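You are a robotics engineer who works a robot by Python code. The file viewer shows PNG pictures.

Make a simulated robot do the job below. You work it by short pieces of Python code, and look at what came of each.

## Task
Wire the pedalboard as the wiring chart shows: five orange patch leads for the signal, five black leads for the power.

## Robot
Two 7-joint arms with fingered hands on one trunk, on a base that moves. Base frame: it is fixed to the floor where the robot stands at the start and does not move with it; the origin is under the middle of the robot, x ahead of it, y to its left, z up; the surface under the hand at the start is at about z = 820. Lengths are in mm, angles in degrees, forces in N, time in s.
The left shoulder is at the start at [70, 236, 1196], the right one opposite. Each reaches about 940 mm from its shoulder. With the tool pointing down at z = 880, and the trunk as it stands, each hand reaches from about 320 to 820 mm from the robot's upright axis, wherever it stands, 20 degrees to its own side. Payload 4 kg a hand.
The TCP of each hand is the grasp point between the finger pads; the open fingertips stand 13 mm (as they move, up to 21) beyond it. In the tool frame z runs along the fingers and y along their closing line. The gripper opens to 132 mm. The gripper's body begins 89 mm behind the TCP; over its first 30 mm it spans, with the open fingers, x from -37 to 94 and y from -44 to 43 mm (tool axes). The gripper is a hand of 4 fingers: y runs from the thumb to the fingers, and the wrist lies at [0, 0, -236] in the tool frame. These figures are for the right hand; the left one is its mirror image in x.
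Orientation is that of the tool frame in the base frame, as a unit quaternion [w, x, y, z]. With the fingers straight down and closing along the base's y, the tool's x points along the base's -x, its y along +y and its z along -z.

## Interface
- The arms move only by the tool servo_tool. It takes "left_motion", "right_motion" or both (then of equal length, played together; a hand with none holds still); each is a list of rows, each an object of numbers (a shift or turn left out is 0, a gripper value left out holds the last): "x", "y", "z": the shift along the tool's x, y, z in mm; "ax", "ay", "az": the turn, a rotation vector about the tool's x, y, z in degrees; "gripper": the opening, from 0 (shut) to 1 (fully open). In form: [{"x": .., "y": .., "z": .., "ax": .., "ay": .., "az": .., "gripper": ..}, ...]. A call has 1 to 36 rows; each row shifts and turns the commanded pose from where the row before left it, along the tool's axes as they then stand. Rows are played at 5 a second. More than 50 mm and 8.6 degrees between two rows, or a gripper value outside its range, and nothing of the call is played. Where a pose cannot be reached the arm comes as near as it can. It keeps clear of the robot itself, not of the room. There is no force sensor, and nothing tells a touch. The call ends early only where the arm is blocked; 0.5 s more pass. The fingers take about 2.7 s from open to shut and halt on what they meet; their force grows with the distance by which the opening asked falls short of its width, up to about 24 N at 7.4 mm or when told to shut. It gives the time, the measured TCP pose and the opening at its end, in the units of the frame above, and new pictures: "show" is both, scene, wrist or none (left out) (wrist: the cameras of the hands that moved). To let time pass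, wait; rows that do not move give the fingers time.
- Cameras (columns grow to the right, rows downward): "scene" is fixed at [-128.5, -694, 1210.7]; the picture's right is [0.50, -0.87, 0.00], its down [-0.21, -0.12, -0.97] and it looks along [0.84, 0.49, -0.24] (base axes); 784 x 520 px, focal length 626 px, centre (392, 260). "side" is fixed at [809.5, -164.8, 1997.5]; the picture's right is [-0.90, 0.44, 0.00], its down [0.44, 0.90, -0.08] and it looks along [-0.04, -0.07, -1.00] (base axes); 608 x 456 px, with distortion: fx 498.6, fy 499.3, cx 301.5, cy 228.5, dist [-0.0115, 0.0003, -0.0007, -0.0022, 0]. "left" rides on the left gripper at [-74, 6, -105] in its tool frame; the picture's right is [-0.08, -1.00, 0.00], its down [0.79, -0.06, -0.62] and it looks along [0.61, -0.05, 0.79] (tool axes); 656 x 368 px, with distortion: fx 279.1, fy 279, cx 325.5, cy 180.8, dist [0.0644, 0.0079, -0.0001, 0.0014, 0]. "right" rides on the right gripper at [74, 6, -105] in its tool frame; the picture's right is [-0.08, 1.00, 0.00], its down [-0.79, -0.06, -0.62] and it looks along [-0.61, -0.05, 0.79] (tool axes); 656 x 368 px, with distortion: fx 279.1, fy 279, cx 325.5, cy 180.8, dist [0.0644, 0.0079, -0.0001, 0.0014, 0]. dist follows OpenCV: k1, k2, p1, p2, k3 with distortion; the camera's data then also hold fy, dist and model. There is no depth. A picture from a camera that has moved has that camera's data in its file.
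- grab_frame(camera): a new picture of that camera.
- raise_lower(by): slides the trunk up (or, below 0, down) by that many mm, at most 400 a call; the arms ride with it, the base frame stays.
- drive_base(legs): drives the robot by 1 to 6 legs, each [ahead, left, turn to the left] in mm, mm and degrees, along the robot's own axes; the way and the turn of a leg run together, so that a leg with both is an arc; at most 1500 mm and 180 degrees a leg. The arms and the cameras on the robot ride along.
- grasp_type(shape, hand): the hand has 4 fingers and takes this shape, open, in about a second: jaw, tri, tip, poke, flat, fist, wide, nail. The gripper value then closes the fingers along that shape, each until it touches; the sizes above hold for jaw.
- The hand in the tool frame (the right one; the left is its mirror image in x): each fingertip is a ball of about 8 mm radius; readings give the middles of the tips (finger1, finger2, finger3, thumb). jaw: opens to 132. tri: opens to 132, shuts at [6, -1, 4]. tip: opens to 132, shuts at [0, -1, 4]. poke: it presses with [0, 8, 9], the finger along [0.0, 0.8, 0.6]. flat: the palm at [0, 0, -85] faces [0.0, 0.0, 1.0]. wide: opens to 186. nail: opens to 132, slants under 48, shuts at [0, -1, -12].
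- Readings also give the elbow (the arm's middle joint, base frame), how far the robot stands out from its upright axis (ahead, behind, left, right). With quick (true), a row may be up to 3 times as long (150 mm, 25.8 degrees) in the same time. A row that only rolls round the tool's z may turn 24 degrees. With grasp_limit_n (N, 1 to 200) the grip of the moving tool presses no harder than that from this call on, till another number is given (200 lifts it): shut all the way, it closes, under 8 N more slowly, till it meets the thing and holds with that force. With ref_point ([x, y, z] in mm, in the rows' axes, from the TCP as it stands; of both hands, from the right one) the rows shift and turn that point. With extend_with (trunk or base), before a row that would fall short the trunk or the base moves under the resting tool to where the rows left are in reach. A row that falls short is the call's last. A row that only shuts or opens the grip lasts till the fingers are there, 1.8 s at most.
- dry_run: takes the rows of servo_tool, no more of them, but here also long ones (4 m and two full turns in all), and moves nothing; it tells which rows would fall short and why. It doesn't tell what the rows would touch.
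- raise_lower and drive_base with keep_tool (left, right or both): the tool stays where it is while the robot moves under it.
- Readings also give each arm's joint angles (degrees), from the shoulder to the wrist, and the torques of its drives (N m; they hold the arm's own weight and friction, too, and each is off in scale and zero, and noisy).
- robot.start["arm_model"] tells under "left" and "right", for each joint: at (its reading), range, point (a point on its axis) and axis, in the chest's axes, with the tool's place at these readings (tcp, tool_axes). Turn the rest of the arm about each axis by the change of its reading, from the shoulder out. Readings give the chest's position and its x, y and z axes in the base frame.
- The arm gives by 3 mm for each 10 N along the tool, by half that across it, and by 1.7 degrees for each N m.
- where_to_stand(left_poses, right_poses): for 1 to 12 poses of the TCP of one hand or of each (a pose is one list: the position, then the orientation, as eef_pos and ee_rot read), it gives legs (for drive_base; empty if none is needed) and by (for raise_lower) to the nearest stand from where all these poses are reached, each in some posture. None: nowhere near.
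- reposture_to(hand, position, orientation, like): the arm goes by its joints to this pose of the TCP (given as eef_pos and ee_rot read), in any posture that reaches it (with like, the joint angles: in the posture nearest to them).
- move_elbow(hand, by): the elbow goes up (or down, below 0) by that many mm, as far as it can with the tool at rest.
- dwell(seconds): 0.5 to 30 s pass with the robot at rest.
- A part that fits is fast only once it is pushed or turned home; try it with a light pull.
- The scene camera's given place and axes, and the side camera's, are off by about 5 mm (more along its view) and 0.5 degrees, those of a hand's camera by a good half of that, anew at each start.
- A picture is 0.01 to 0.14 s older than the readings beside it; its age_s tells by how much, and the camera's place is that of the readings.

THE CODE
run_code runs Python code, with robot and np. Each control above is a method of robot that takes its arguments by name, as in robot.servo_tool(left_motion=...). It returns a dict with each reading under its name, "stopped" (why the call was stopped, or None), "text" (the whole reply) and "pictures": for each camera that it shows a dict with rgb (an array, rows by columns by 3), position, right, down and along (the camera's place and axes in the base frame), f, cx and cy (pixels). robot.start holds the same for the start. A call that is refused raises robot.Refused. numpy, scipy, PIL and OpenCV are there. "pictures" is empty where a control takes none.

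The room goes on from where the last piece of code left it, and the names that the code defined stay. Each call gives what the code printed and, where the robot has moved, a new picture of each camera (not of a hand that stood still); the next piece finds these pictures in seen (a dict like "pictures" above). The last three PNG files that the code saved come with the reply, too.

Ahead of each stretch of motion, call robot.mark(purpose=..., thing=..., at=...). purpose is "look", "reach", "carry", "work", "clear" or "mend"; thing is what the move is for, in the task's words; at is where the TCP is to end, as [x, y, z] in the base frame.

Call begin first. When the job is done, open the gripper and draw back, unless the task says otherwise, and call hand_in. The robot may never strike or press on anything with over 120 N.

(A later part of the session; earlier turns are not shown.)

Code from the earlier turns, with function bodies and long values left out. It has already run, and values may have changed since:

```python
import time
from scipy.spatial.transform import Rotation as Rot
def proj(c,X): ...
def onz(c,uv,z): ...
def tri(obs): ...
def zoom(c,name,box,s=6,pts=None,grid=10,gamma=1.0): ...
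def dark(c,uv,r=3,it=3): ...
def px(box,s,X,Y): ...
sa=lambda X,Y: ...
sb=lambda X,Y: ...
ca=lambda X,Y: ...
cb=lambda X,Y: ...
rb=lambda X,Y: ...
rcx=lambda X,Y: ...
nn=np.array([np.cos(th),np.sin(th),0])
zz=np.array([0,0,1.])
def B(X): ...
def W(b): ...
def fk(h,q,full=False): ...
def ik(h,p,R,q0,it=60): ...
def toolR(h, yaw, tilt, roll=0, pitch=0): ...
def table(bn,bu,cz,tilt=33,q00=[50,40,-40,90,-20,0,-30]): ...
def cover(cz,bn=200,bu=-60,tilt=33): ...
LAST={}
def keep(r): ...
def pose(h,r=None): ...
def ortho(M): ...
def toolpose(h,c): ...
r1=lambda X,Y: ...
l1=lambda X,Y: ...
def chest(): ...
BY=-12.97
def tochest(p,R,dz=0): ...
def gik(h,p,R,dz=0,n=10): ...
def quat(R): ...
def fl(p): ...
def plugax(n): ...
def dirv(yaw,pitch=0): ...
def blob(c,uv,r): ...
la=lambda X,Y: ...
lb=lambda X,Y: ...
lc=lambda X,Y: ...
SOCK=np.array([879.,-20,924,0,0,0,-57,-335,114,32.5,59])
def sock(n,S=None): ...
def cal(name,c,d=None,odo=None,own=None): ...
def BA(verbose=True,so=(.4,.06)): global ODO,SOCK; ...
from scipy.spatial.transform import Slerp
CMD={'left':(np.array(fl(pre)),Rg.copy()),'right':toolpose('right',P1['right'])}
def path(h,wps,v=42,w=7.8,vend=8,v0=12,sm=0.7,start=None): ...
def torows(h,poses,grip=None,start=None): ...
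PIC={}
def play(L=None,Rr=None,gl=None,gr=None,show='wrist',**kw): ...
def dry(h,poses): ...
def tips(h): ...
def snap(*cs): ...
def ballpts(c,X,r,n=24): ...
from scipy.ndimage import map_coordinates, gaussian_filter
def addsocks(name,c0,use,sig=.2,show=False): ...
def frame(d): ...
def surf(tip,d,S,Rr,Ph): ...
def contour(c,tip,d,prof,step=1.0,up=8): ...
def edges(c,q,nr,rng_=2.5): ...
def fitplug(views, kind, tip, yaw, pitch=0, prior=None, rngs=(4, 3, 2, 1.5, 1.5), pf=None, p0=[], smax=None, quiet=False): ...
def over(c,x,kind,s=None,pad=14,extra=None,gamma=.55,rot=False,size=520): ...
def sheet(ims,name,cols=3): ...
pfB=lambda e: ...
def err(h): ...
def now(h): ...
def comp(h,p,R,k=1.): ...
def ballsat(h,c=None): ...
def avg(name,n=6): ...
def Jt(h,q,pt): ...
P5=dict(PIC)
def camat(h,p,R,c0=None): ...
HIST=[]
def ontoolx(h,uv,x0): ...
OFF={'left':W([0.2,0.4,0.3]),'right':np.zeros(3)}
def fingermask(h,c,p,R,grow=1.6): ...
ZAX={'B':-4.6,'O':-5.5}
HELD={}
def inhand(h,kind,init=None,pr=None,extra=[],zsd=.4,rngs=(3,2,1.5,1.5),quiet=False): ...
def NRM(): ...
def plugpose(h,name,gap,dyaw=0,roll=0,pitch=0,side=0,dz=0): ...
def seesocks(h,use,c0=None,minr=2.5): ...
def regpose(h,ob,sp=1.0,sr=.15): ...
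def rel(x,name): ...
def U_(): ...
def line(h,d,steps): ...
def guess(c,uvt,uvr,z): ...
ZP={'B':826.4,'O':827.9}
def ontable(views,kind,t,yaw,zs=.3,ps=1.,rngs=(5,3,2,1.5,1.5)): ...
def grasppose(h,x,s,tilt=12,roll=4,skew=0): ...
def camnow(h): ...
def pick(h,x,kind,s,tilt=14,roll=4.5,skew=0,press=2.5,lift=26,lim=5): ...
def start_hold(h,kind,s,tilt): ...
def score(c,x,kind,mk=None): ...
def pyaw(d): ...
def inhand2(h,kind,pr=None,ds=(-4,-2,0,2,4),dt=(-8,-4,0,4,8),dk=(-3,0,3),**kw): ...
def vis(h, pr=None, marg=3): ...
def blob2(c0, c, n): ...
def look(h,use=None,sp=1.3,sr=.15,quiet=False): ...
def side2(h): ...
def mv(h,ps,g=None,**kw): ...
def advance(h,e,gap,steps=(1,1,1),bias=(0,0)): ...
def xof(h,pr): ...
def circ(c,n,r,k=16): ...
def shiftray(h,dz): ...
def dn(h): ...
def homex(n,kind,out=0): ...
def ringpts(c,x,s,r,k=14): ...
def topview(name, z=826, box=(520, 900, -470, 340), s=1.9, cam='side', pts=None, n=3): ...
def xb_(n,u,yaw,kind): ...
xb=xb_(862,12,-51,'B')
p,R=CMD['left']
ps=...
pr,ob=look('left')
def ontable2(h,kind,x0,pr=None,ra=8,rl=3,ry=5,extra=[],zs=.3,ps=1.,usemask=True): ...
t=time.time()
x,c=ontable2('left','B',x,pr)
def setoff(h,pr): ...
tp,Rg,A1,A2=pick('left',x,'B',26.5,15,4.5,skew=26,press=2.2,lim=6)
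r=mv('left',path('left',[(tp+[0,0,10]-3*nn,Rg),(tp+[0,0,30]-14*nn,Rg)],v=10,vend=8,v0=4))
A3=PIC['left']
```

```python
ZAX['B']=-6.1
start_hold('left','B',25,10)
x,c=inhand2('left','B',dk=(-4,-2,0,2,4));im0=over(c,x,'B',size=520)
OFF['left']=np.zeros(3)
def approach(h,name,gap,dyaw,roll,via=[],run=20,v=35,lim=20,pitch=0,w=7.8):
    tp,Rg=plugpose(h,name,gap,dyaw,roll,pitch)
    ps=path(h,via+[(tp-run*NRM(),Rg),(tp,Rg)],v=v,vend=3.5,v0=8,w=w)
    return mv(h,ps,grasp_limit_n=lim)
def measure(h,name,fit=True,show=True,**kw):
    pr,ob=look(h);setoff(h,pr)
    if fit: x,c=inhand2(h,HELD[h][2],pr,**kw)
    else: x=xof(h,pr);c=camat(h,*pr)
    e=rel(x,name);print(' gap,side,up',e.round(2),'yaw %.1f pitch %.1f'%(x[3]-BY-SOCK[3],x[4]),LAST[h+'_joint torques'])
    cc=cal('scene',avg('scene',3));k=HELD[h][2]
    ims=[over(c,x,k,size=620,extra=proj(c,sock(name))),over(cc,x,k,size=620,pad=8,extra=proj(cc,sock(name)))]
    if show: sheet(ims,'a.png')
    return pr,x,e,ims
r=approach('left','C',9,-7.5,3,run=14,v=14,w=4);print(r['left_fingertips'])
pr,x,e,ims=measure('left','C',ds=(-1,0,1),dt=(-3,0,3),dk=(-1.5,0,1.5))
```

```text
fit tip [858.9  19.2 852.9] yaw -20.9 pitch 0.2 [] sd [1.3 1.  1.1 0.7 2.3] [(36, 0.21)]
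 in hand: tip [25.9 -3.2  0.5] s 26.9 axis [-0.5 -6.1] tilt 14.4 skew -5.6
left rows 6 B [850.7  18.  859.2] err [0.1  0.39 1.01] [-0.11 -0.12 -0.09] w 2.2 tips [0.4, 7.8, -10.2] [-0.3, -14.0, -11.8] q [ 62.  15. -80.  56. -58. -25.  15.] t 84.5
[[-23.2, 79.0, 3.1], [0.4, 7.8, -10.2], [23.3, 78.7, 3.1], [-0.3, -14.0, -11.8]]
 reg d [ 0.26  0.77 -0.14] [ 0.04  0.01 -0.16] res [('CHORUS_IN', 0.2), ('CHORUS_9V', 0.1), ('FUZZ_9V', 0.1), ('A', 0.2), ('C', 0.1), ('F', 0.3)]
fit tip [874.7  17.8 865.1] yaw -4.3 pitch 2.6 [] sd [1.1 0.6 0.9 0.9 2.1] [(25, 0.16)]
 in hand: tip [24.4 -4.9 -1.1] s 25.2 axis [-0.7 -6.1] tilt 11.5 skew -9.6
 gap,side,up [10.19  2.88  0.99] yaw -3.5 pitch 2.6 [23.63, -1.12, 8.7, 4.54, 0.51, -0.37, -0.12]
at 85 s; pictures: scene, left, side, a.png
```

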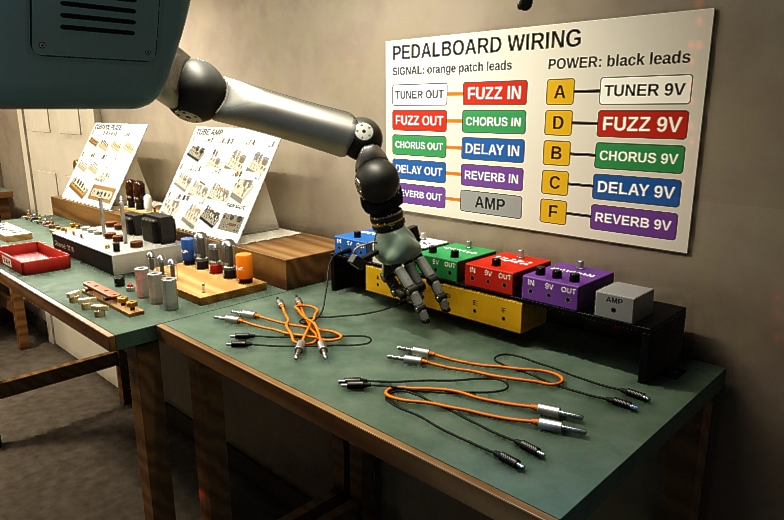

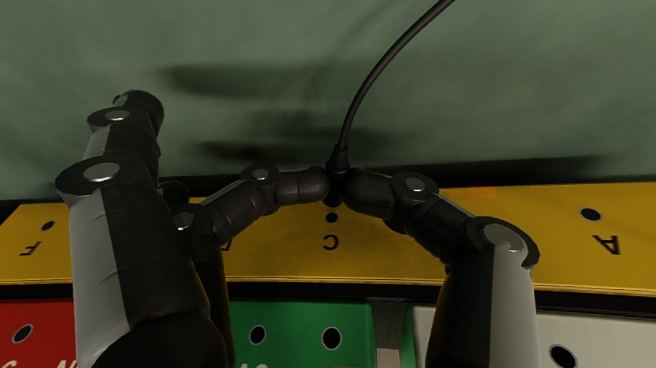

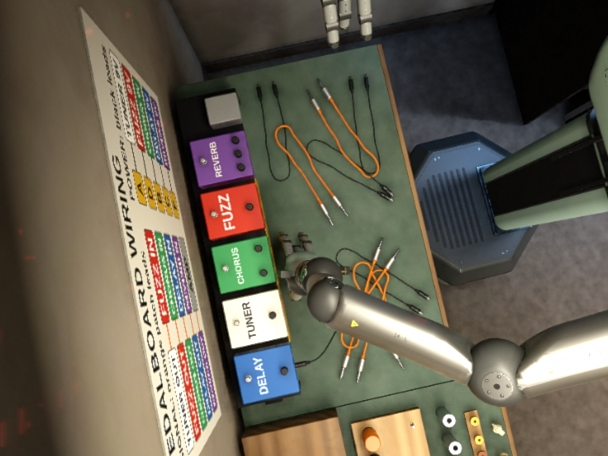

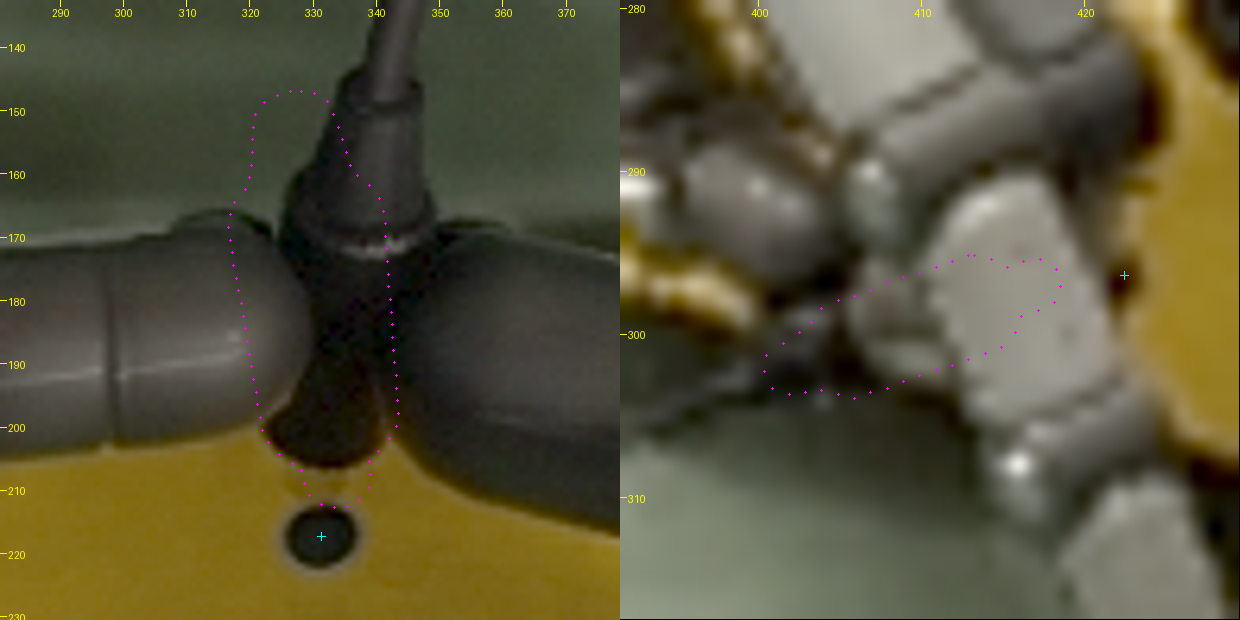

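```python
def inhand(h,kind,init=None,pr=None,extra=[],zsd=.3,rngs=(3,2,1.5,1.5),quiet=False):
    p,R=pr or (CMD[h][0]+OFF[h],CMD[h][1]);c=camat(h,p,R);t0,d0=init or HELD[h][:2];d=R@d0;y0=(tips(h)[1,1]+tips(h)[3,1])/2+.3
    def prior(t,d,x):
        tt=R.T@(t-p);dd=R.T@d;X=tt-dd*tt[0]/dd[0];return [(X[2]-ZAX[kind])/zsd,(X[1]-y0)/2,np.degrees(dd[1])/2.5]
    x=fitplug([(c,1,fingermask(h,c,p,R))]+extra,kind,p+R@t0,*pyaw(d),prior=prior,rngs=rngs,quiet=quiet)
    tt=R.T@(x[:3]-p);dd=R.T@dirv(x[3],x[4]);HELD[h]=(tt,dd,kind);X=tt-dd*tt[0]/dd[0]
    if not quiet: print(' in hand: tip',tt.round(1),'s %.1f'%(tt[0]/dd[0]),'axis',X[1:].round(1),'tilt %.1f skew %.1f'%(np.degrees(np.arctan2(dd[2],abs(dd[0]))),np.degrees(np.arcsin(dd[1]))))
    return x,c
def inhand2(h,kind,pr=None,ds=(-4,-2,0,2,4),dt=(-9,-6,-3,0,3,6),dy=(-1.5,-.75,0,.75,1.5),dk=None,**kw):
    p,R=pr or (CMD[h][0]+OFF[h],CMD[h][1]);c=camat(h,p,R);mk=fingermask(h,c,p,R);t0,d0,_=HELD[h];s0=t0[0]/d0[0];y0=(tips(h)[1,1]+tips(h)[3,1])/2+.3;cand=[]
    tl=np.degrees(np.arctan2(d0[2],abs(d0[0])))
    for a in dt:
        d=np.array([np.sign(d0[0])*np.cos(np.radians(tl+a)),0,np.sin(np.radians(tl+a))])
        for y in dy:
            for s in ds:
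                t=np.array([0,y0+y,ZAX[kind]])+(s0+s)*d;cand.append((score(c,np.r_[p+R@t,pyaw(R@d)],kind,mk),t,d))
    cand.sort(key=lambda a:-a[0]);best=None
    for sc_,t,d in cand[:5]:
        x,c=inhand(h,kind,(t,d),pr=(p,R),rngs=(2,1.5),quiet=True,**kw);s=score(c,x,kind,mk)
        if best is None or s>best[0]: best=(s,HELD[h])
    return inhand(h,kind,best[1][:2],pr=(p,R),rngs=(1.5,1.5),**kw)
start_hold('left','B',25,11)
pr,x,e,ims=measure('left','C')
```

```text
reg d [ 0.01  0.   -0.  ] [ 0.04  0.01 -0.16] res [('CHORUS_IN', 0.1), ('CHORUS_9V', 0.1), ('FUZZ_9V', 0.2), ('A', 0.2), ('C', 0.1), ('F', 0.4)]
fit tip [873.3  16.1 866.1] yaw -14.3 pitch 5.5 [] sd [0.4 0.3 0.4 0.5 0.9] [(68, 0.33)]
 in hand: tip [23.6 -2.8 -2.3] s 23.9 axis [-3.1 -6.1] tilt 9.2 skew 0.6
 gap,side,up [11.65  1.18  2.03] yaw -13.5 pitch 5.5 [23.63, -1.12, 8.7, 4.54, 0.51, -0.37, -0.12]
at 85 s; pictures: a.png
```

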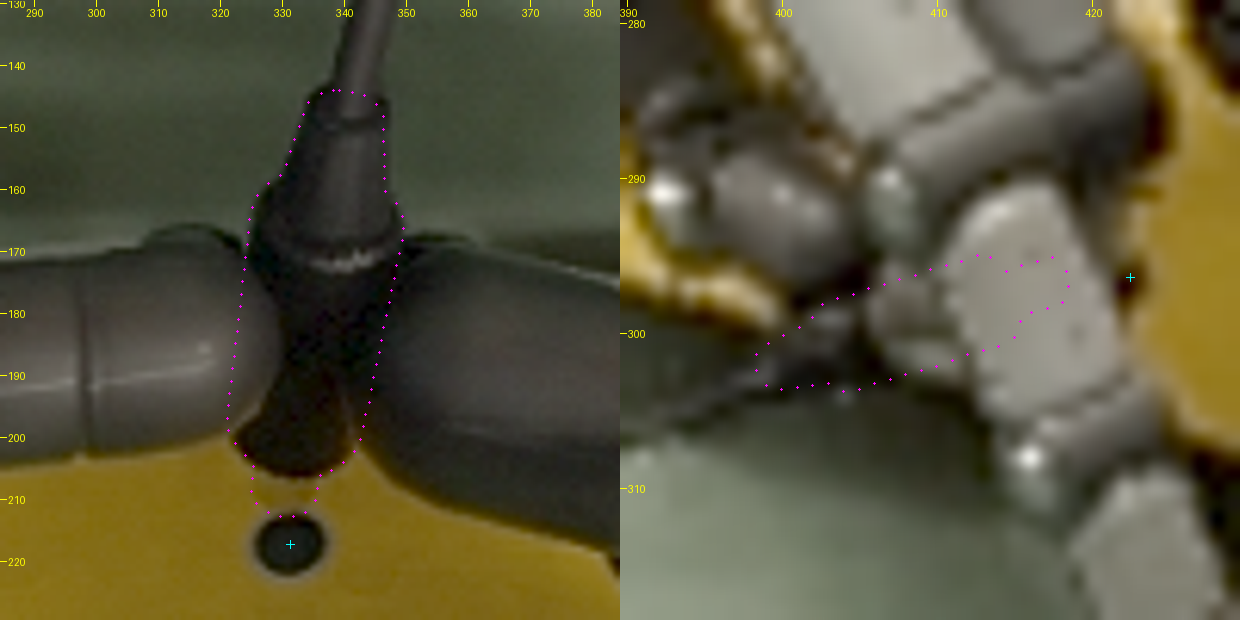

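```python
OFF['left']=W([-0.5,1,0.])
xb=xb_(828,22,-22,'B')
tt,dd,_=HELD['left'];Rg=toolR('left',xb[3],9,4);tp=xb[:3]-Rg@tt-OFF['left']-[0,0,.5]
robot.mark(purpose='mend',thing='black power lead, grip anew at the strain relief',at=fl(tp))
p,R=CMD['left']
ps=path('left',[(p-25*nn-[0,0,4],R),(tp+[0,0,14],Rg),(tp,Rg)],v=16,w=4,vend=3,v0=8)
r=mv('left',ps,grasp_limit_n=4)
tp2=tp-12*dirv(xb[3])+[0,0,1.5]
r=mv('left',[(tp,Rg)]*3+path('left',[(tp2,Rg)],v=5,vend=4,v0=4),g=17,grasp_limit_n=200);print(r['left_joint torques'])
pr,ob=look('left');setoff('left',pr)
x,c=ontable2('left','B',xb,pr,ra=4,rl=4,ry=8)
print((pr[1].T@(x[:3]-pr[0])).round(1))
sheet([over(c,x,'B',pad=30,size=700)],'a.png')
```

```text
left rows 7 B [806.   26.4 821.4] err [ 0.04 -0.15  1.25] [-0.11 -0.01  0.14] w 2.1 tips [0.4, 7.8, -10.2] [0.0, -13.8, -13.1] q [ 59.  15. -82.  55. -60. -21.   8.] t 86.2
left rows 6 B [795.4  33.5 824.4] err [0.5  2.45 2.77] [-0.07 -0.24  0.17] w 17.6 tips [-0.2, 16.8, -10.6] [-0.4, -17.6, -13.2] q [ 59.  18. -84.  61. -60. -21.  11.] t 88.8
[22.06, -1.69, 9.21, 3.91, 0.26, -0.29, -0.21]
 reg d [0.25 1.37 2.8 ] [-0.01 -0.06  0.05] res [('A', 0.0), ('C', 0.0), ('D', 0.0)]
fit tip [823.6  22.6 826.4] yaw -11.0 pitch 0.0 [] sd [0.9 0.7 0.5 2.7 1. ] [(12, 0.21)]
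[30.9 -0.7  2.9]
at 89 s; pictures: scene, left, side, a.png
```

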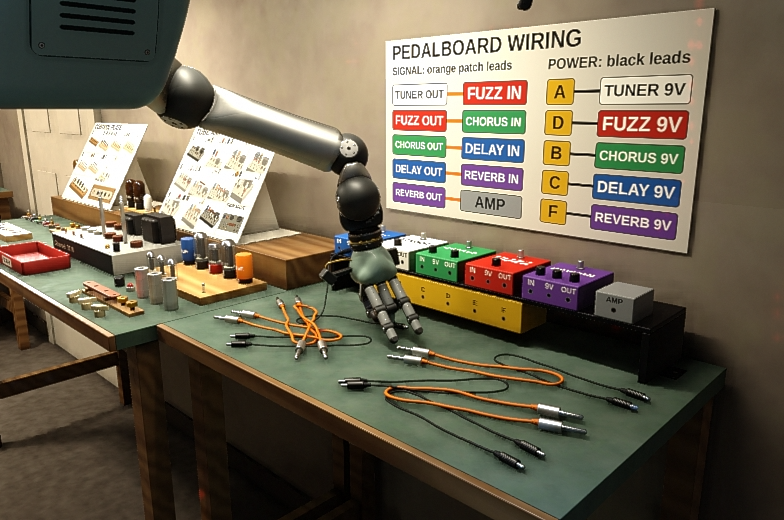

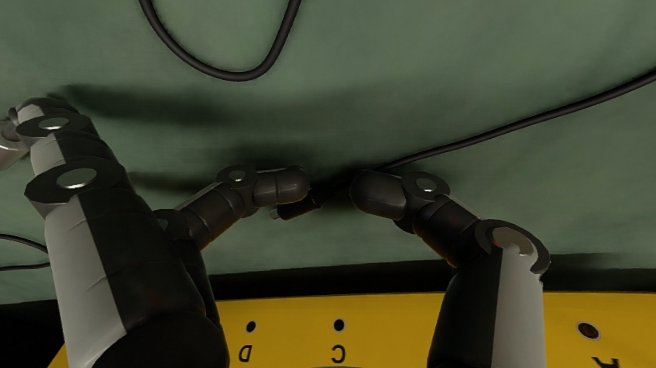

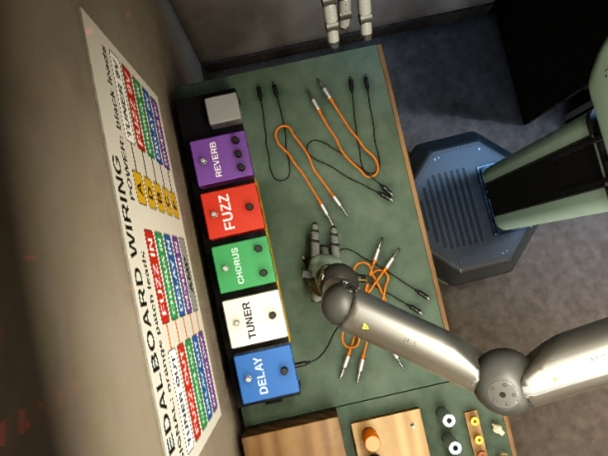

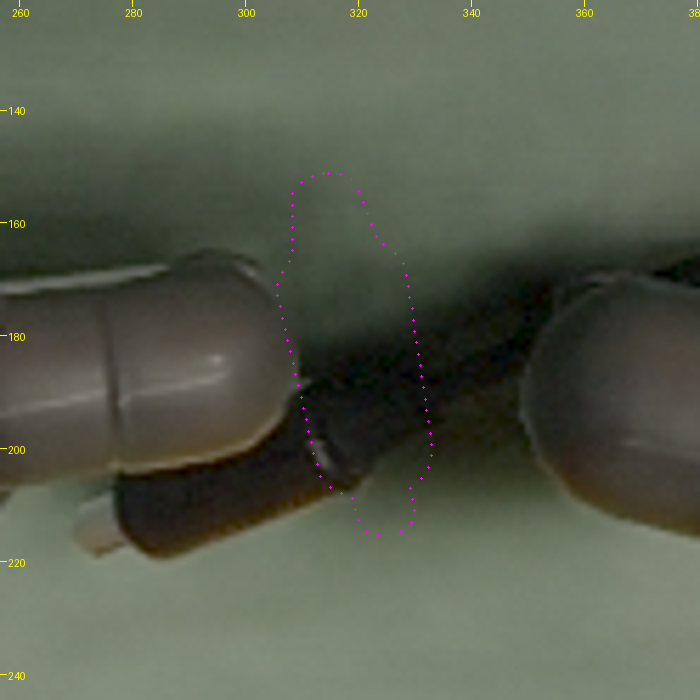

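```python
t_,y_=guess(c,(273,214),(330,192),826.4)
x,c=ontable2('left','B',np.r_[t_,y_,0],pr,ra=2,rl=2,ry=4);im0=over(c,x,'B',pad=20,size=600)
OFF['left']=W([0,1,.5])
tp,Rg=grasppose('left',x,38,9,3.5);p,R=CMD['left']
ps=path('left',[(p+[0,0,14],R),(tp+[0,0,16],Rg),(tp+[0,0,10],Rg)],v=12,vend=3,v0=6)
r=mv('left',ps);print(r['left_joint torques'])
pr,ob=look('left');setoff('left',pr)
x,c=ontable2('left','B',x,pr,ra=4,rl=3,ry=6)
sheet([im0,over(c,x,'B',pad=30,size=600)],'a.png')
```

```text
fit tip [820.3  -8.8 826.4] yaw -72.4 pitch -0.1 [] sd [0.5 0.5 0.4 1.  0.9] [(68, 0.18)]
left rows 10 B [810.3  24.9 829.2] err [2.63 0.   0.72] [-0.19  0.14  0.06] w 17.6 tips [-0.2, 16.8, -10.6] [-0.4, -17.6, -13.2] q [ 67.   9. -97.  43. -61.   1. -40.] t 91.5
[23.3, -0.95, 7.83, 2.29, 0.23, -0.39, -0.1]
 reg d [ 2.15 -0.04  0.98] [-0.18  0.    0.13] res [('B', 0.0), ('D', 0.1), ('E', 0.1)]
fit tip [819.8  -8.2 826.3] yaw -71.8 pitch -0.1 [] sd [0.2 0.4 0.3 0.4 0.7] [(117, 0.48)]
at 91 s; pictures: scene, left, side, a.png
```

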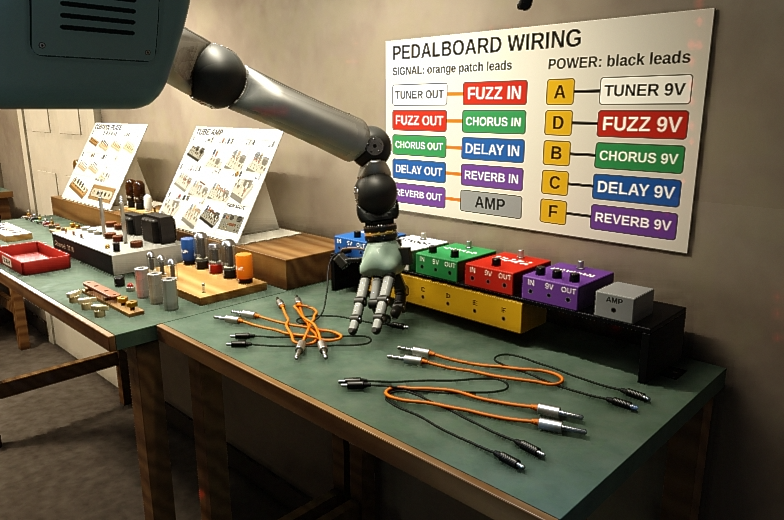

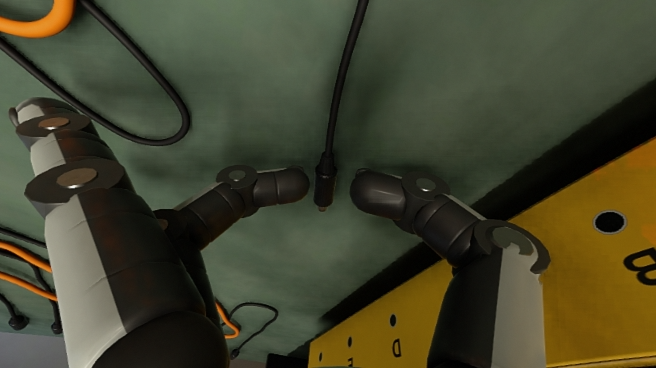

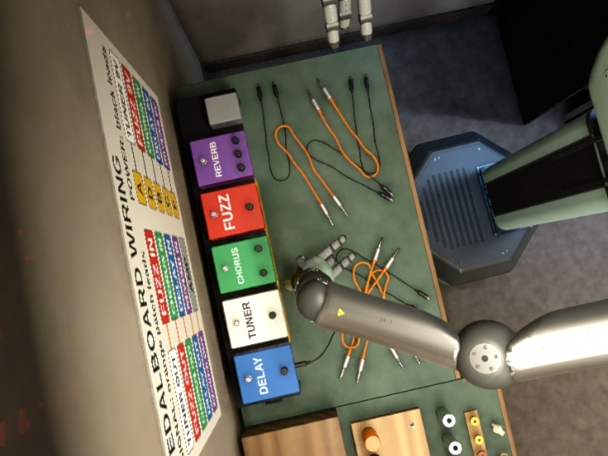

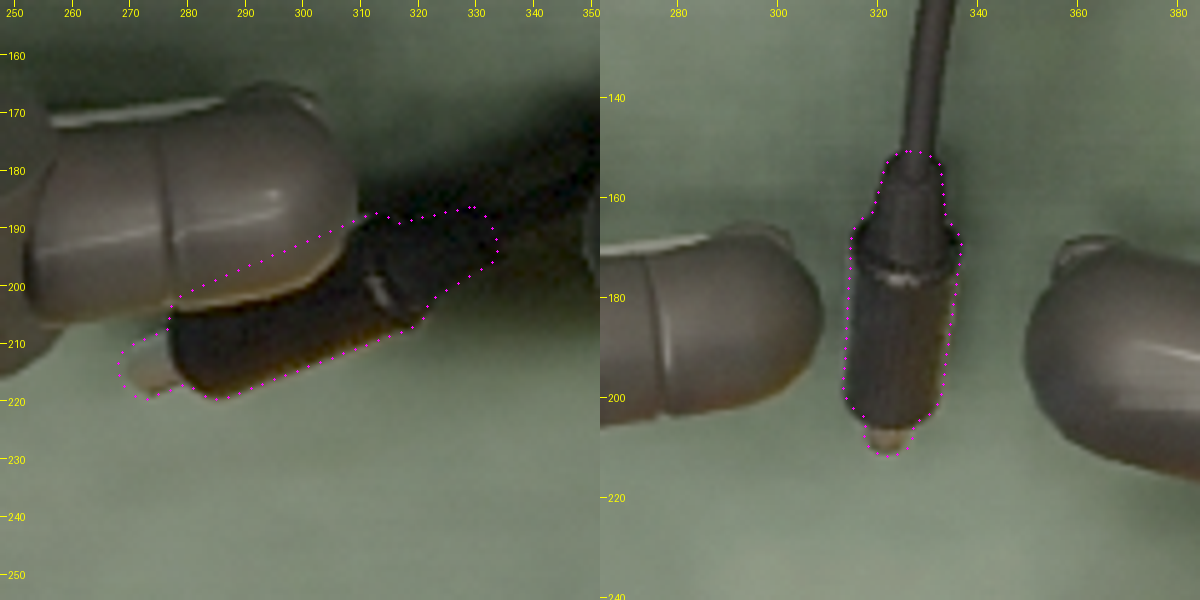

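```python
tp,Rg,A1,A2=pick('left',x,'B',37.5,9,3.5,press=2.2,lim=6)
robot.mark(purpose='carry',thing='black power lead to supply socket C',at=fl(sock('C')-50*nn))
r=mv('left',path('left',[(tp+[0,0,28],Rg)],v=9,vend=8,v0=4));A3=PIC['left']
r=keep(robot.dwell(seconds=1));snap('left');A4=PIC['left'];print(r['left_gripper_width'])
sheet([zoom(a,None,(280,135,380,235),5,gamma=.5) for a in (A1,A2,A3,A4)]+[zoom(avg('scene',3),None,(370,290,420,340),10,gamma=.6)],'a.png',3)
```

```text
left rows 4 B [808.5  25.1 817.5] err [3.72 0.31 2.18] [-0.2  -0.18 -0.01] w 18.2 tips [-0.2, 16.8, -10.6] [0.2, -18.6, -13.2] q [ 66.   9. -97.  41. -60.   1. -40.] t 92.8
[18.57, -2.09, 6.02, 2.59, -0.32, -0.03, -0.03]
left rows 1 B [808.4  24.8 817.4] err [ 3.63 -0.03  2.08] [-0.2  -0.17 -0.04] w 8.2 tips [-0.3, 10.1, -11.5] [0.0, -14.4, -13.8] q [ 66.   9. -97.  41. -60.   1. -40.] t 93.5
left rows 4 B [806.7  26.1 843.7] err [1.94 1.29 0.36] [-0.16  0.16 -0.14] w 2.2 tips [-0.3, 8.4, -9.8] [-0.3, -12.6, -12.7] q [ 68.  12. -96.  48. -63.  -1. -37.] t 94.8
2.2
at 96 s; pictures: scene, left, side, a.png
```

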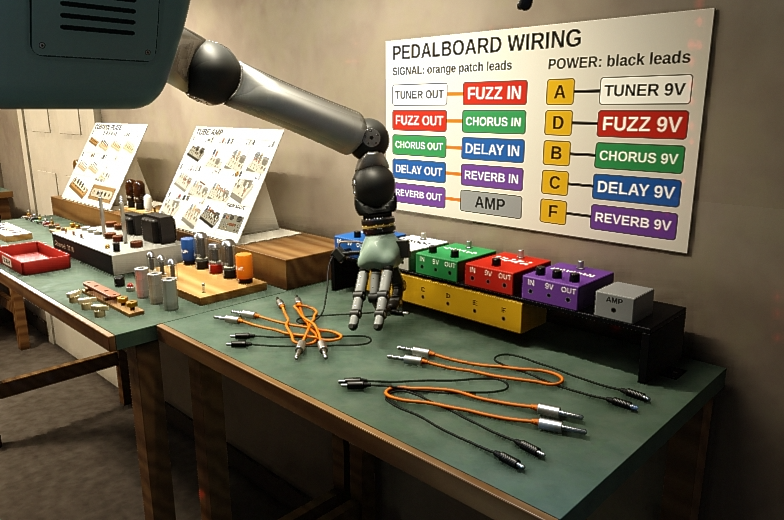

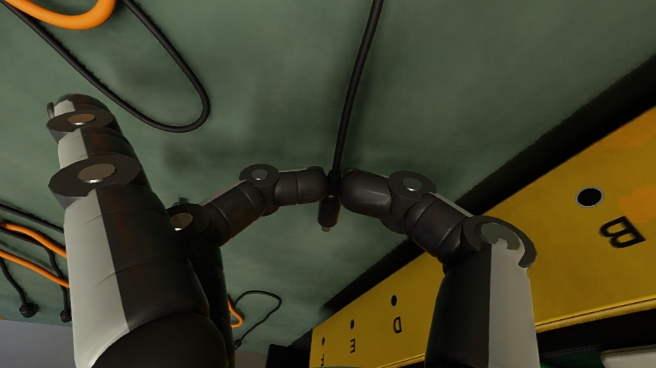

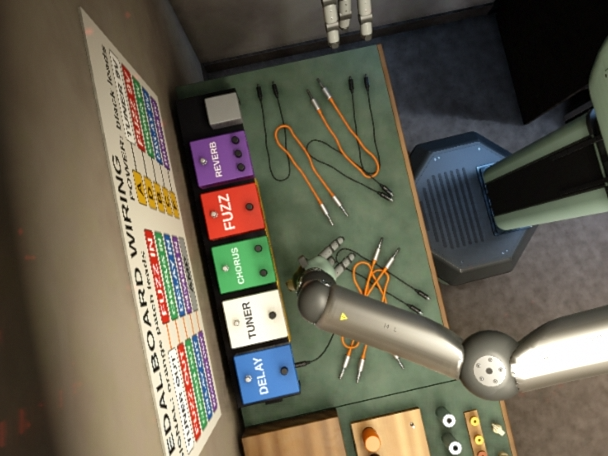

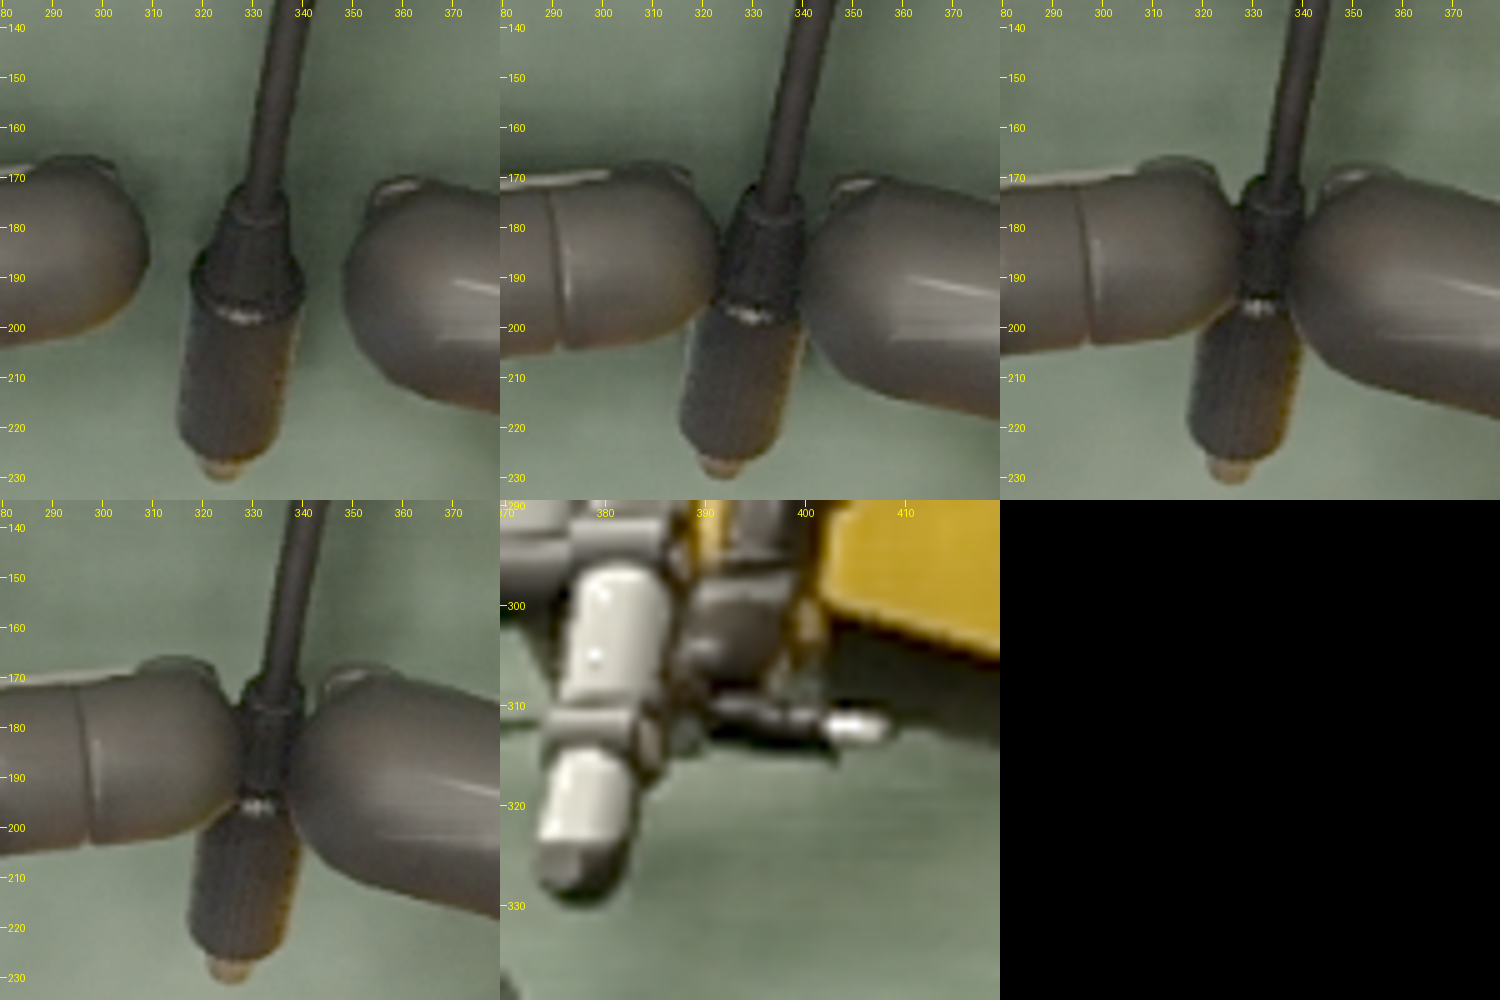

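```python
pr,ob=look('left');setoff('left',pr)
start_hold('left','B',38,8)
x,c=inhand2('left','B',pr);cc=cal('scene',avg('scene',6));ims=[over(c,x,'B',size=520),over(cc,x,'B',size=520,pad=6)]
x,c=inhand('left','B',pr=pr,extra=[(cc,.8,lambda q,S:S<28)],zsd=2,rngs=(2,1.5,1.5))
sheet(ims+[over(c,x,'B',size=520),over(cc,x,'B',size=520,pad=6)],'a.png',2)
```

```text
reg d [-1.09  0.97 -1.76] [-0.14  0.03  0.01] res [('B', 0.0), ('D', 0.1), ('E', 0.0), ('F', 0.1)]
fit tip [821.1 -13.  847.7] yaw -72.6 pitch -1.6 [] sd [0.3 1.8 1.3 0.6 1.6] [(66, 0.13)]
 in hand: tip [42.7 -1.8  2. ] s 43.5 axis [-2.4 -6.1] tilt 10.8 skew 0.8
fit tip [820.6 -11.6 848.6] yaw -72.6 pitch -2.4 [] sd [0.2 1.2 0.9 0.6 1.6] [(65, 0.09), (25, 0.63)]
 in hand: tip [41.4 -1.7  0.9] s 42.2 axis [-2.2 -7.6] tilt 11.6 skew 0.7
at 96 s; pictures: a.png
```

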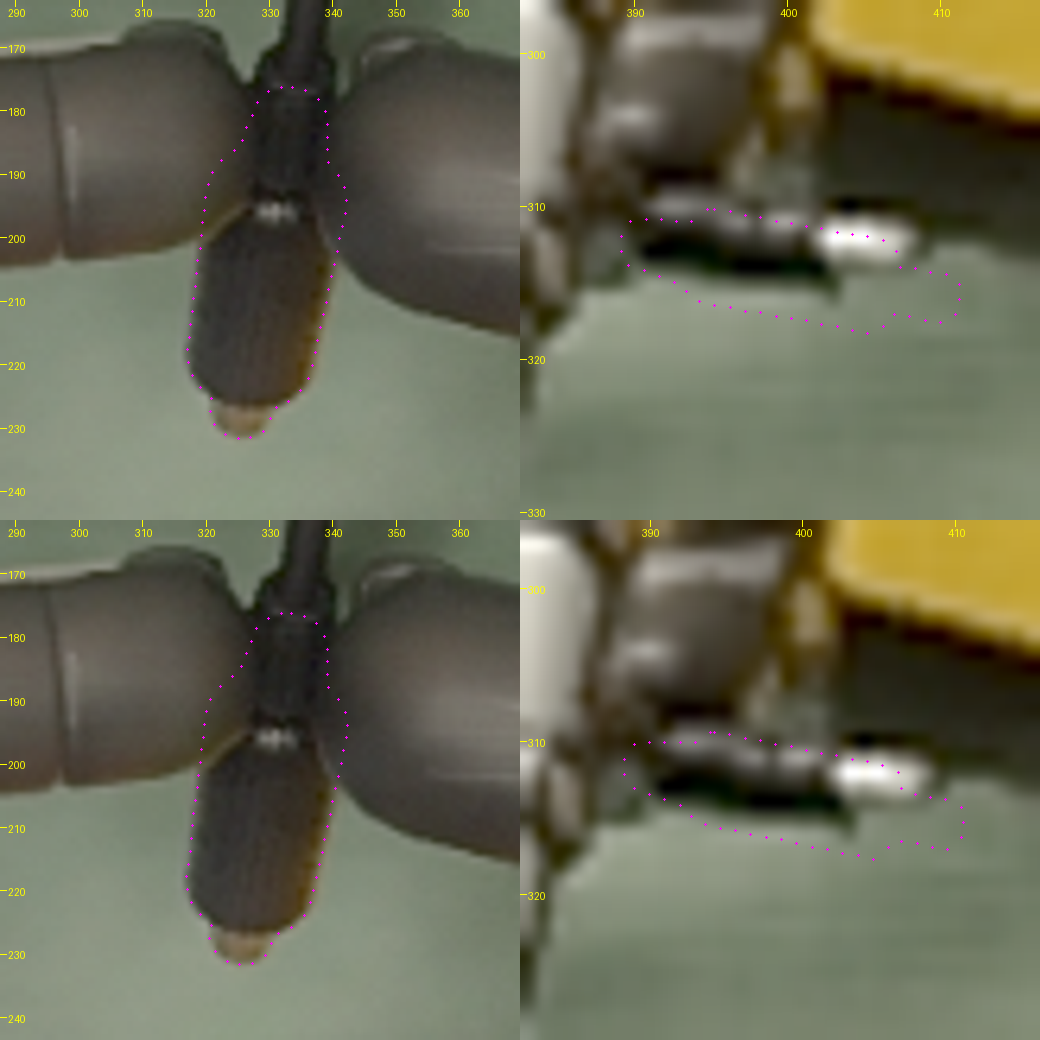

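```python
RIM={'B':(32.3,5.15),'O':(56.8,6.3)}
def rimpt(c,t,d,kind):
    s,r=RIM[kind];X=t-s*d;v=c['position']-X;v=v-d*(v@d);return X+r*v/np.linalg.norm(v)
def findrim(c,uv,du=4,dv=5):
    g=gaussian_filter(c['rgb'].astype(float).mean(2),(.5,1.6));x0,y0=np.round(uv).astype(int);w=g[y0-dv-3:y0+dv+4,x0-du:x0+du+1]
    k=w[3:-3]-(w[:-6]+w[6:])/2;j,i=np.unravel_index(k.argmax(),k.shape);col=k[:,i]
    dj=0 if j in(0,len(col)-1) else .5*(col[j-1]-col[j+1])/(col[j-1]-2*col[j]+col[j+1])
    return np.array([x0-du+i,y0-dv+j+dj]),k.max()
# calibrate the highlight on table pictures
for nm,c0,xx in [('P5',cal('left',P5['left']),np.r_[W([821.5,24.9,826.5]),-50.5+BY,0])]:
    xx=fitplug([(c0,1,None)],'B',xx[:3],xx[3],0,prior=lambda t,d,x:[x[4]/.3,(t[2]-826.4)/.3],quiet=True);u=proj(c0,rimpt(c0,xx[:3],dirv(xx[3],xx[4]),'B'))[0];print(nm,u,findrim(c0,u))
h_,c1,cmd=HIST[-2];c0=camat('left',cmd[0]+W([2.15,.96,1.48]),cmd[1],c1);xx=fitplug([(c0,1,None)],'B',W([819.8,-8.2,826.4]),-71.8+BY,0,prior=lambda t,d,x:[x[4]/.3,(t[2]-826.4)/.3],quiet=True);u=proj(c0,rimpt(c0,xx[:3],dirv(xx[3],xx[4]),'B'))[0];print(u,findrim(c0,u))
def inhand(h,kind,init=None,pr=None,extra=[],zsd=.3,rngs=(3,2,1.5,1.5),quiet=False,rim=None,pts=[]):
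    p,R=pr or (CMD[h][0]+OFF[h],CMD[h][1]);c=camat(h,p,R);t0,d0=init or HELD[h][:2];d=R@d0;y0=(tips(h)[1,1]+tips(h)[3,1])/2+.3
    def prior(t,d,x):
        tt=R.T@(t-p);dd=R.T@d;X=tt-dd*tt[0]/dd[0];o=[(X[2]-ZAX[kind])/zsd,(X[1]-y0)/2,np.degrees(dd[1])/2.5]
        if rim is not None: o.append((proj(c,rimpt(c,t,d,kind))[0,1]-rim[1])/.2)
        for cc_,s_,uv,sg in pts: o+=list((proj(cc_,t-s_*d)[0]-uv)/sg)
        return o
    x=fitplug([(c,1,fingermask(h,c,p,R))]+extra,kind,p+R@t0,*pyaw(d),prior=prior,rngs=rngs,quiet=quiet)
    tt=R.T@(x[:3]-p);dd=R.T@dirv(x[3],x[4]);HELD[h]=(tt,dd,kind);X=tt-dd*tt[0]/dd[0]
    if not quiet: print(' in hand: tip',tt.round(1),'s %.1f'%(tt[0]/dd[0]),'axis',X[1:].round(1),'tilt %.1f skew %.1f'%(np.degrees(np.arctan2(dd[2],abs(dd[0]))),np.degrees(np.arcsin(dd[1]))))
    return x,c
rim=findrim(c,(331,196))[0];print(rim)
X,e_=tri([(c,np.array([325.3,227.5])),(cc,np.array([408.,312.2]))]);print(B(X),e_)
d0=np.array([np.cos(.1),0,np.sin(.1)]);ims=[]
x,c=inhand('left','B',(pr[1].T@(X-pr[0]),d0),pr=pr,extra=[(cc,.8,lambda q,S:S<28)],zsd=3,rngs=(2,1.5,1.5),rim=rim);ims+=[over(c,x,'B',size=520),over(cc,x,'B',size=520,pad=6)]
keepH=HELD['left']
x,c=inhand('left','B',pr=pr,rngs=(2,1.5,1.5),rim=rim);ims+=[over(c,x,'B',size=520),over(cc,x,'B',size=520,pad=6)]
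sheet(ims,'a.png',2)
```

```text
P5 [334.98625688 111.35926379] (array([336.        , 111.99129829]), np.float64(55.90806476576874))
[325.15178372 175.97934154] (array([324.        , 176.36146497]), np.float64(35.67877861309445))
[331.         195.97632281]
[819.45397298  -6.72006227 853.00407077] [array([0.9, 2.3]), array([-0.5,  0.6])]
fit tip [819.2  -7.6 851.4] yaw -72.7 pitch 1.9 [] sd [0.2 0.7 0.5 0.6 0.5] [(67, 0.19), (27, 0.48)]
 in hand: tip [37.7 -1.5 -2.5] s 38.0 axis [-2.2 -7.4] tilt 7.3 skew 1.1
fit tip [819.8  -9.  850.5] yaw -72.6 pitch 2.4 [] sd [0.2 0.4 0.3 0.6 0.4] [(67, 0.17)]
 in hand: tip [39.  -1.6 -1.4] s 39.3 axis [-2.3 -6.1] tilt 6.8 skew 1.0
at 96 s; pictures: a.png
```

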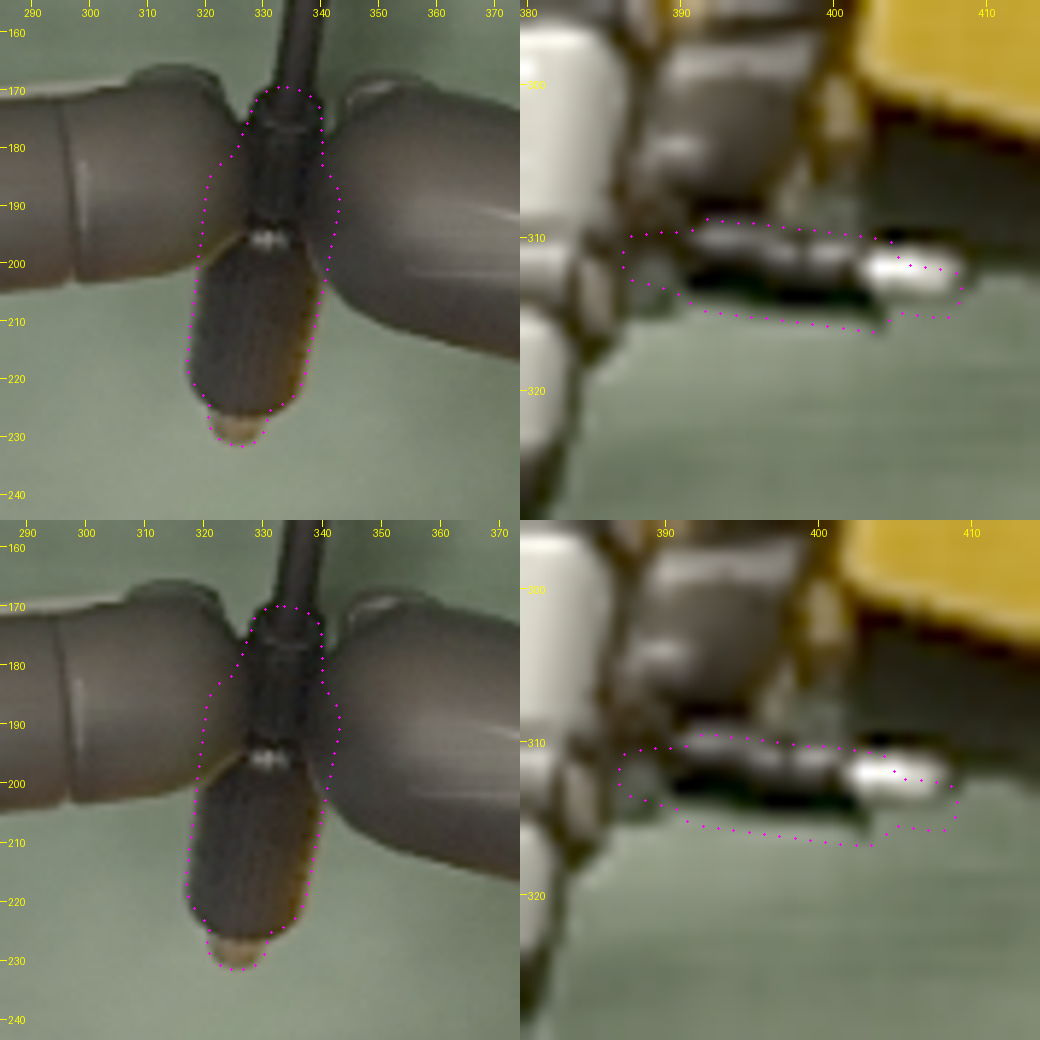

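```python
RIM['B']=(32.0,5.2)
ims=[]
for z_ in [-8,-9.2,-10.4]:
    ZAX['B']=z_;x,c=inhand('left','B',pr=pr,rngs=(2,1.5),rim=rim,zsd=.05);ims.append(over(cc,x,'B',size=530,pad=3,gamma=.7))
sheet(ims,'a.png')
```

```text
fit tip [818.9  -6.7 852.1] yaw -72.7 pitch 2.0 [] sd [0.1 0.2 0.2 0.5 0.4] [(67, 0.21)]
 in hand: tip [36.8 -1.4 -3.4] s 37.1 axis [-2.1 -8. ] tilt 7.2 skew 1.1
fit tip [818.4  -5.4 852.9] yaw -72.6 pitch 1.5 [] sd [0.1 0.1 0.2 0.5 0.3] [(68, 0.26)]
 in hand: tip [35.6 -1.3 -4.4] s 35.9 axis [-1.9 -9.2] tilt 7.7 skew 0.9
fit tip [817.9  -4.1 853.8] yaw -72.6 pitch 1.1 [] sd [0.2 0.1 0.2 0.6 0.3] [(66, 0.31)]
 in hand: tip [34.3 -1.2 -5.5] s 34.7 axis [ -1.7 -10.4] tilt 8.1 skew 1.0
at 96 s; pictures: a.png
```

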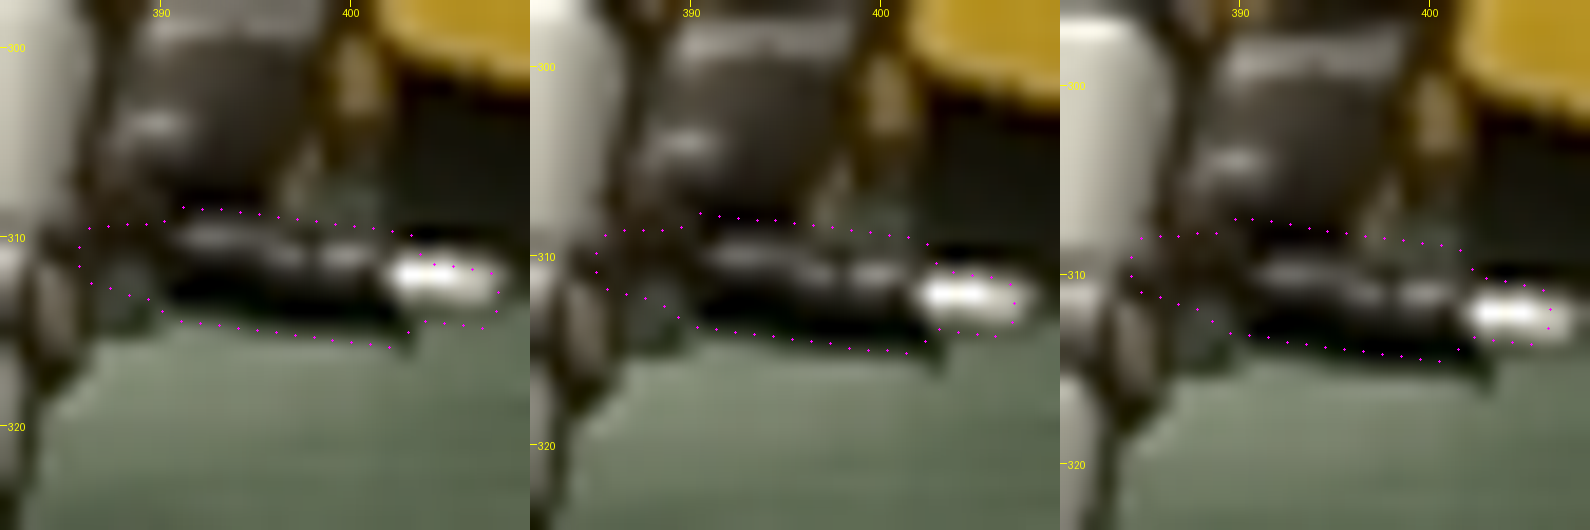

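```python
import inspect
ZAX['B']=-8.8
print(rim,pr[0],CMD['left'][0],B(CMD['left'][0]))
x,c=inhand('left','B',pr=pr,rngs=(2,1.5),rim=rim,zsd=.05)
print(xb_ if False else '',B(x[:3]),x[3]-BY,x[4])
topview('t.png')
```

```text
[331.         195.97632281] [ 791.27643873 -154.81432139  843.03041   ] [ 789.80197213 -156.45601369  843.31681627] [804.76743921  24.79935833 843.31681627]
fit tip [818.6  -5.8 852.7] yaw -72.6 pitch 1.7 [] sd [0.1 0.1 0.2 0.5 0.4] [(68, 0.25)]
 in hand: tip [36.  -1.3 -4.1] s 36.3 axis [-1.9 -8.8] tilt 7.5 skew 1.0
 [818.56521422  -5.79856052 852.66144504] -72.61133211428015 1.7042708595199778
at 96 s; pictures: t.png
```

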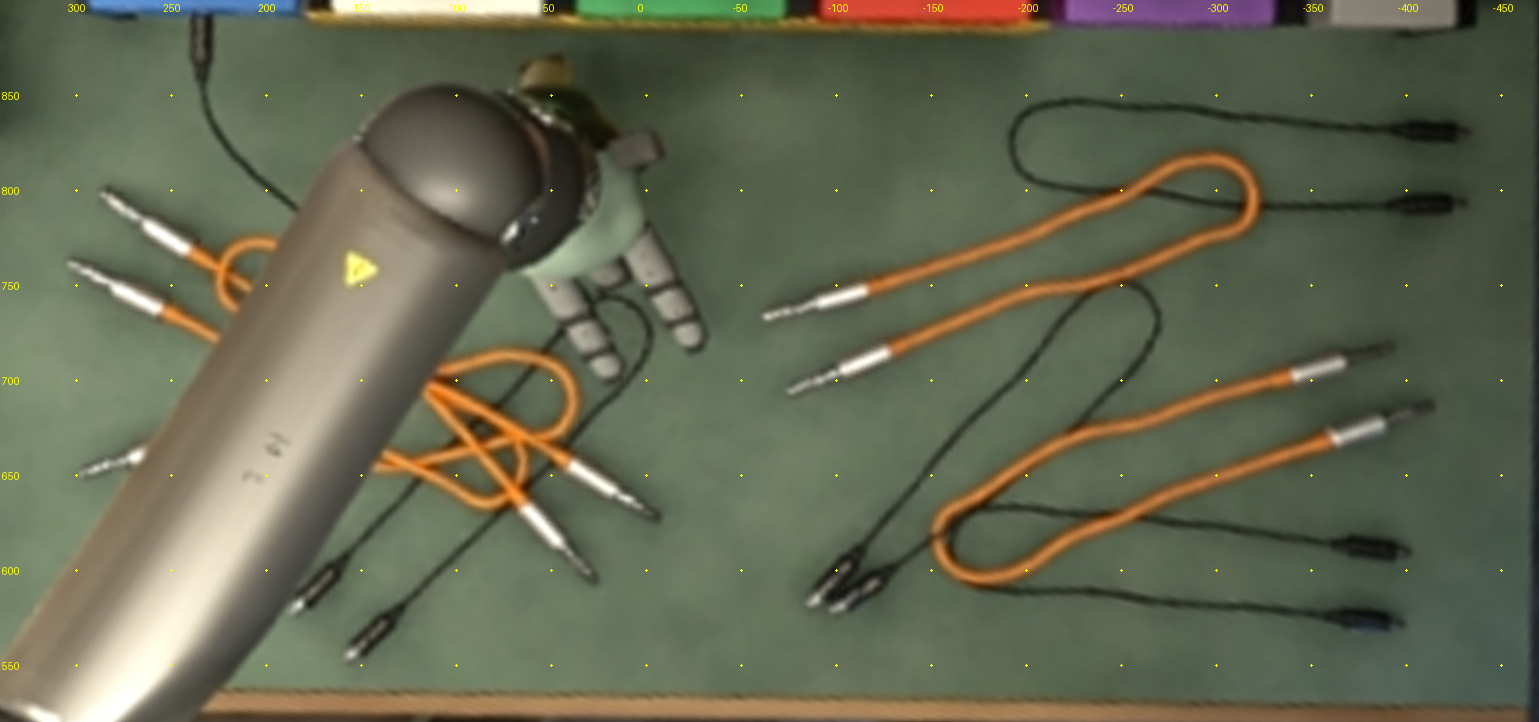

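```python
OFF['left']=np.zeros(3)
tp,Rg=plugpose('left','C',12,-4.5,3,3)
print(B(tp),gik('left',tp,Rg)[0].round(),gik('left',tp,Rg)[1:])
robot.mark(purpose='carry',thing='black power lead to supply socket C',at=tp.tolist())
r=approach('left','C',12,-4.5,3,pitch=3,lim=20)
pr,ob=look('left');setoff('left',pr);c=camat('left',*pr);x=xof('left',pr)
uv=proj(c,rimpt(c,x[:3],dirv(x[3],x[4]),'B'))[0];rim,st=findrim(c,uv);print(uv,rim,st)
cc=cal('scene',avg('scene',3))
sheet([over(c,x,'B',size=620,extra=np.vstack([proj(c,sock('C')),rim])),over(cc,x,'B',size=620,pad=12,extra=proj(cc,sock('C')))],'a.png')
print(rel(x,'C'))
```

```text
[838.20879965  15.81062511 853.66491477] [ 37.   2. -23.  55. -54. -70. -22.] (np.float64(0.0001422378448670248), np.float64(2.235543770771138e-05), np.float64(25.067924673448196))
left rows 12 B [837.   14.9 853.5] err [-1.19 -0.95 -0.15] [-0.08 -0.08  0.04] w 0.0 tips [0.1, 5.5, -10.9] [0.1, -10.9, -13.3] q [ 61.  12. -78.  52. -64. -27.  24.] t 98.7
 reg d [-0.56  0.57 -0.2 ] [-0.01  0.    0.02] res [('A', 0.0)]
[330.49297895 195.99556057] [328.         197.94128537] 14.145147257908945
[12.56903319  0.57520616 -0.20158261]
at 99 s; pictures: scene, left, side, a.png
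```

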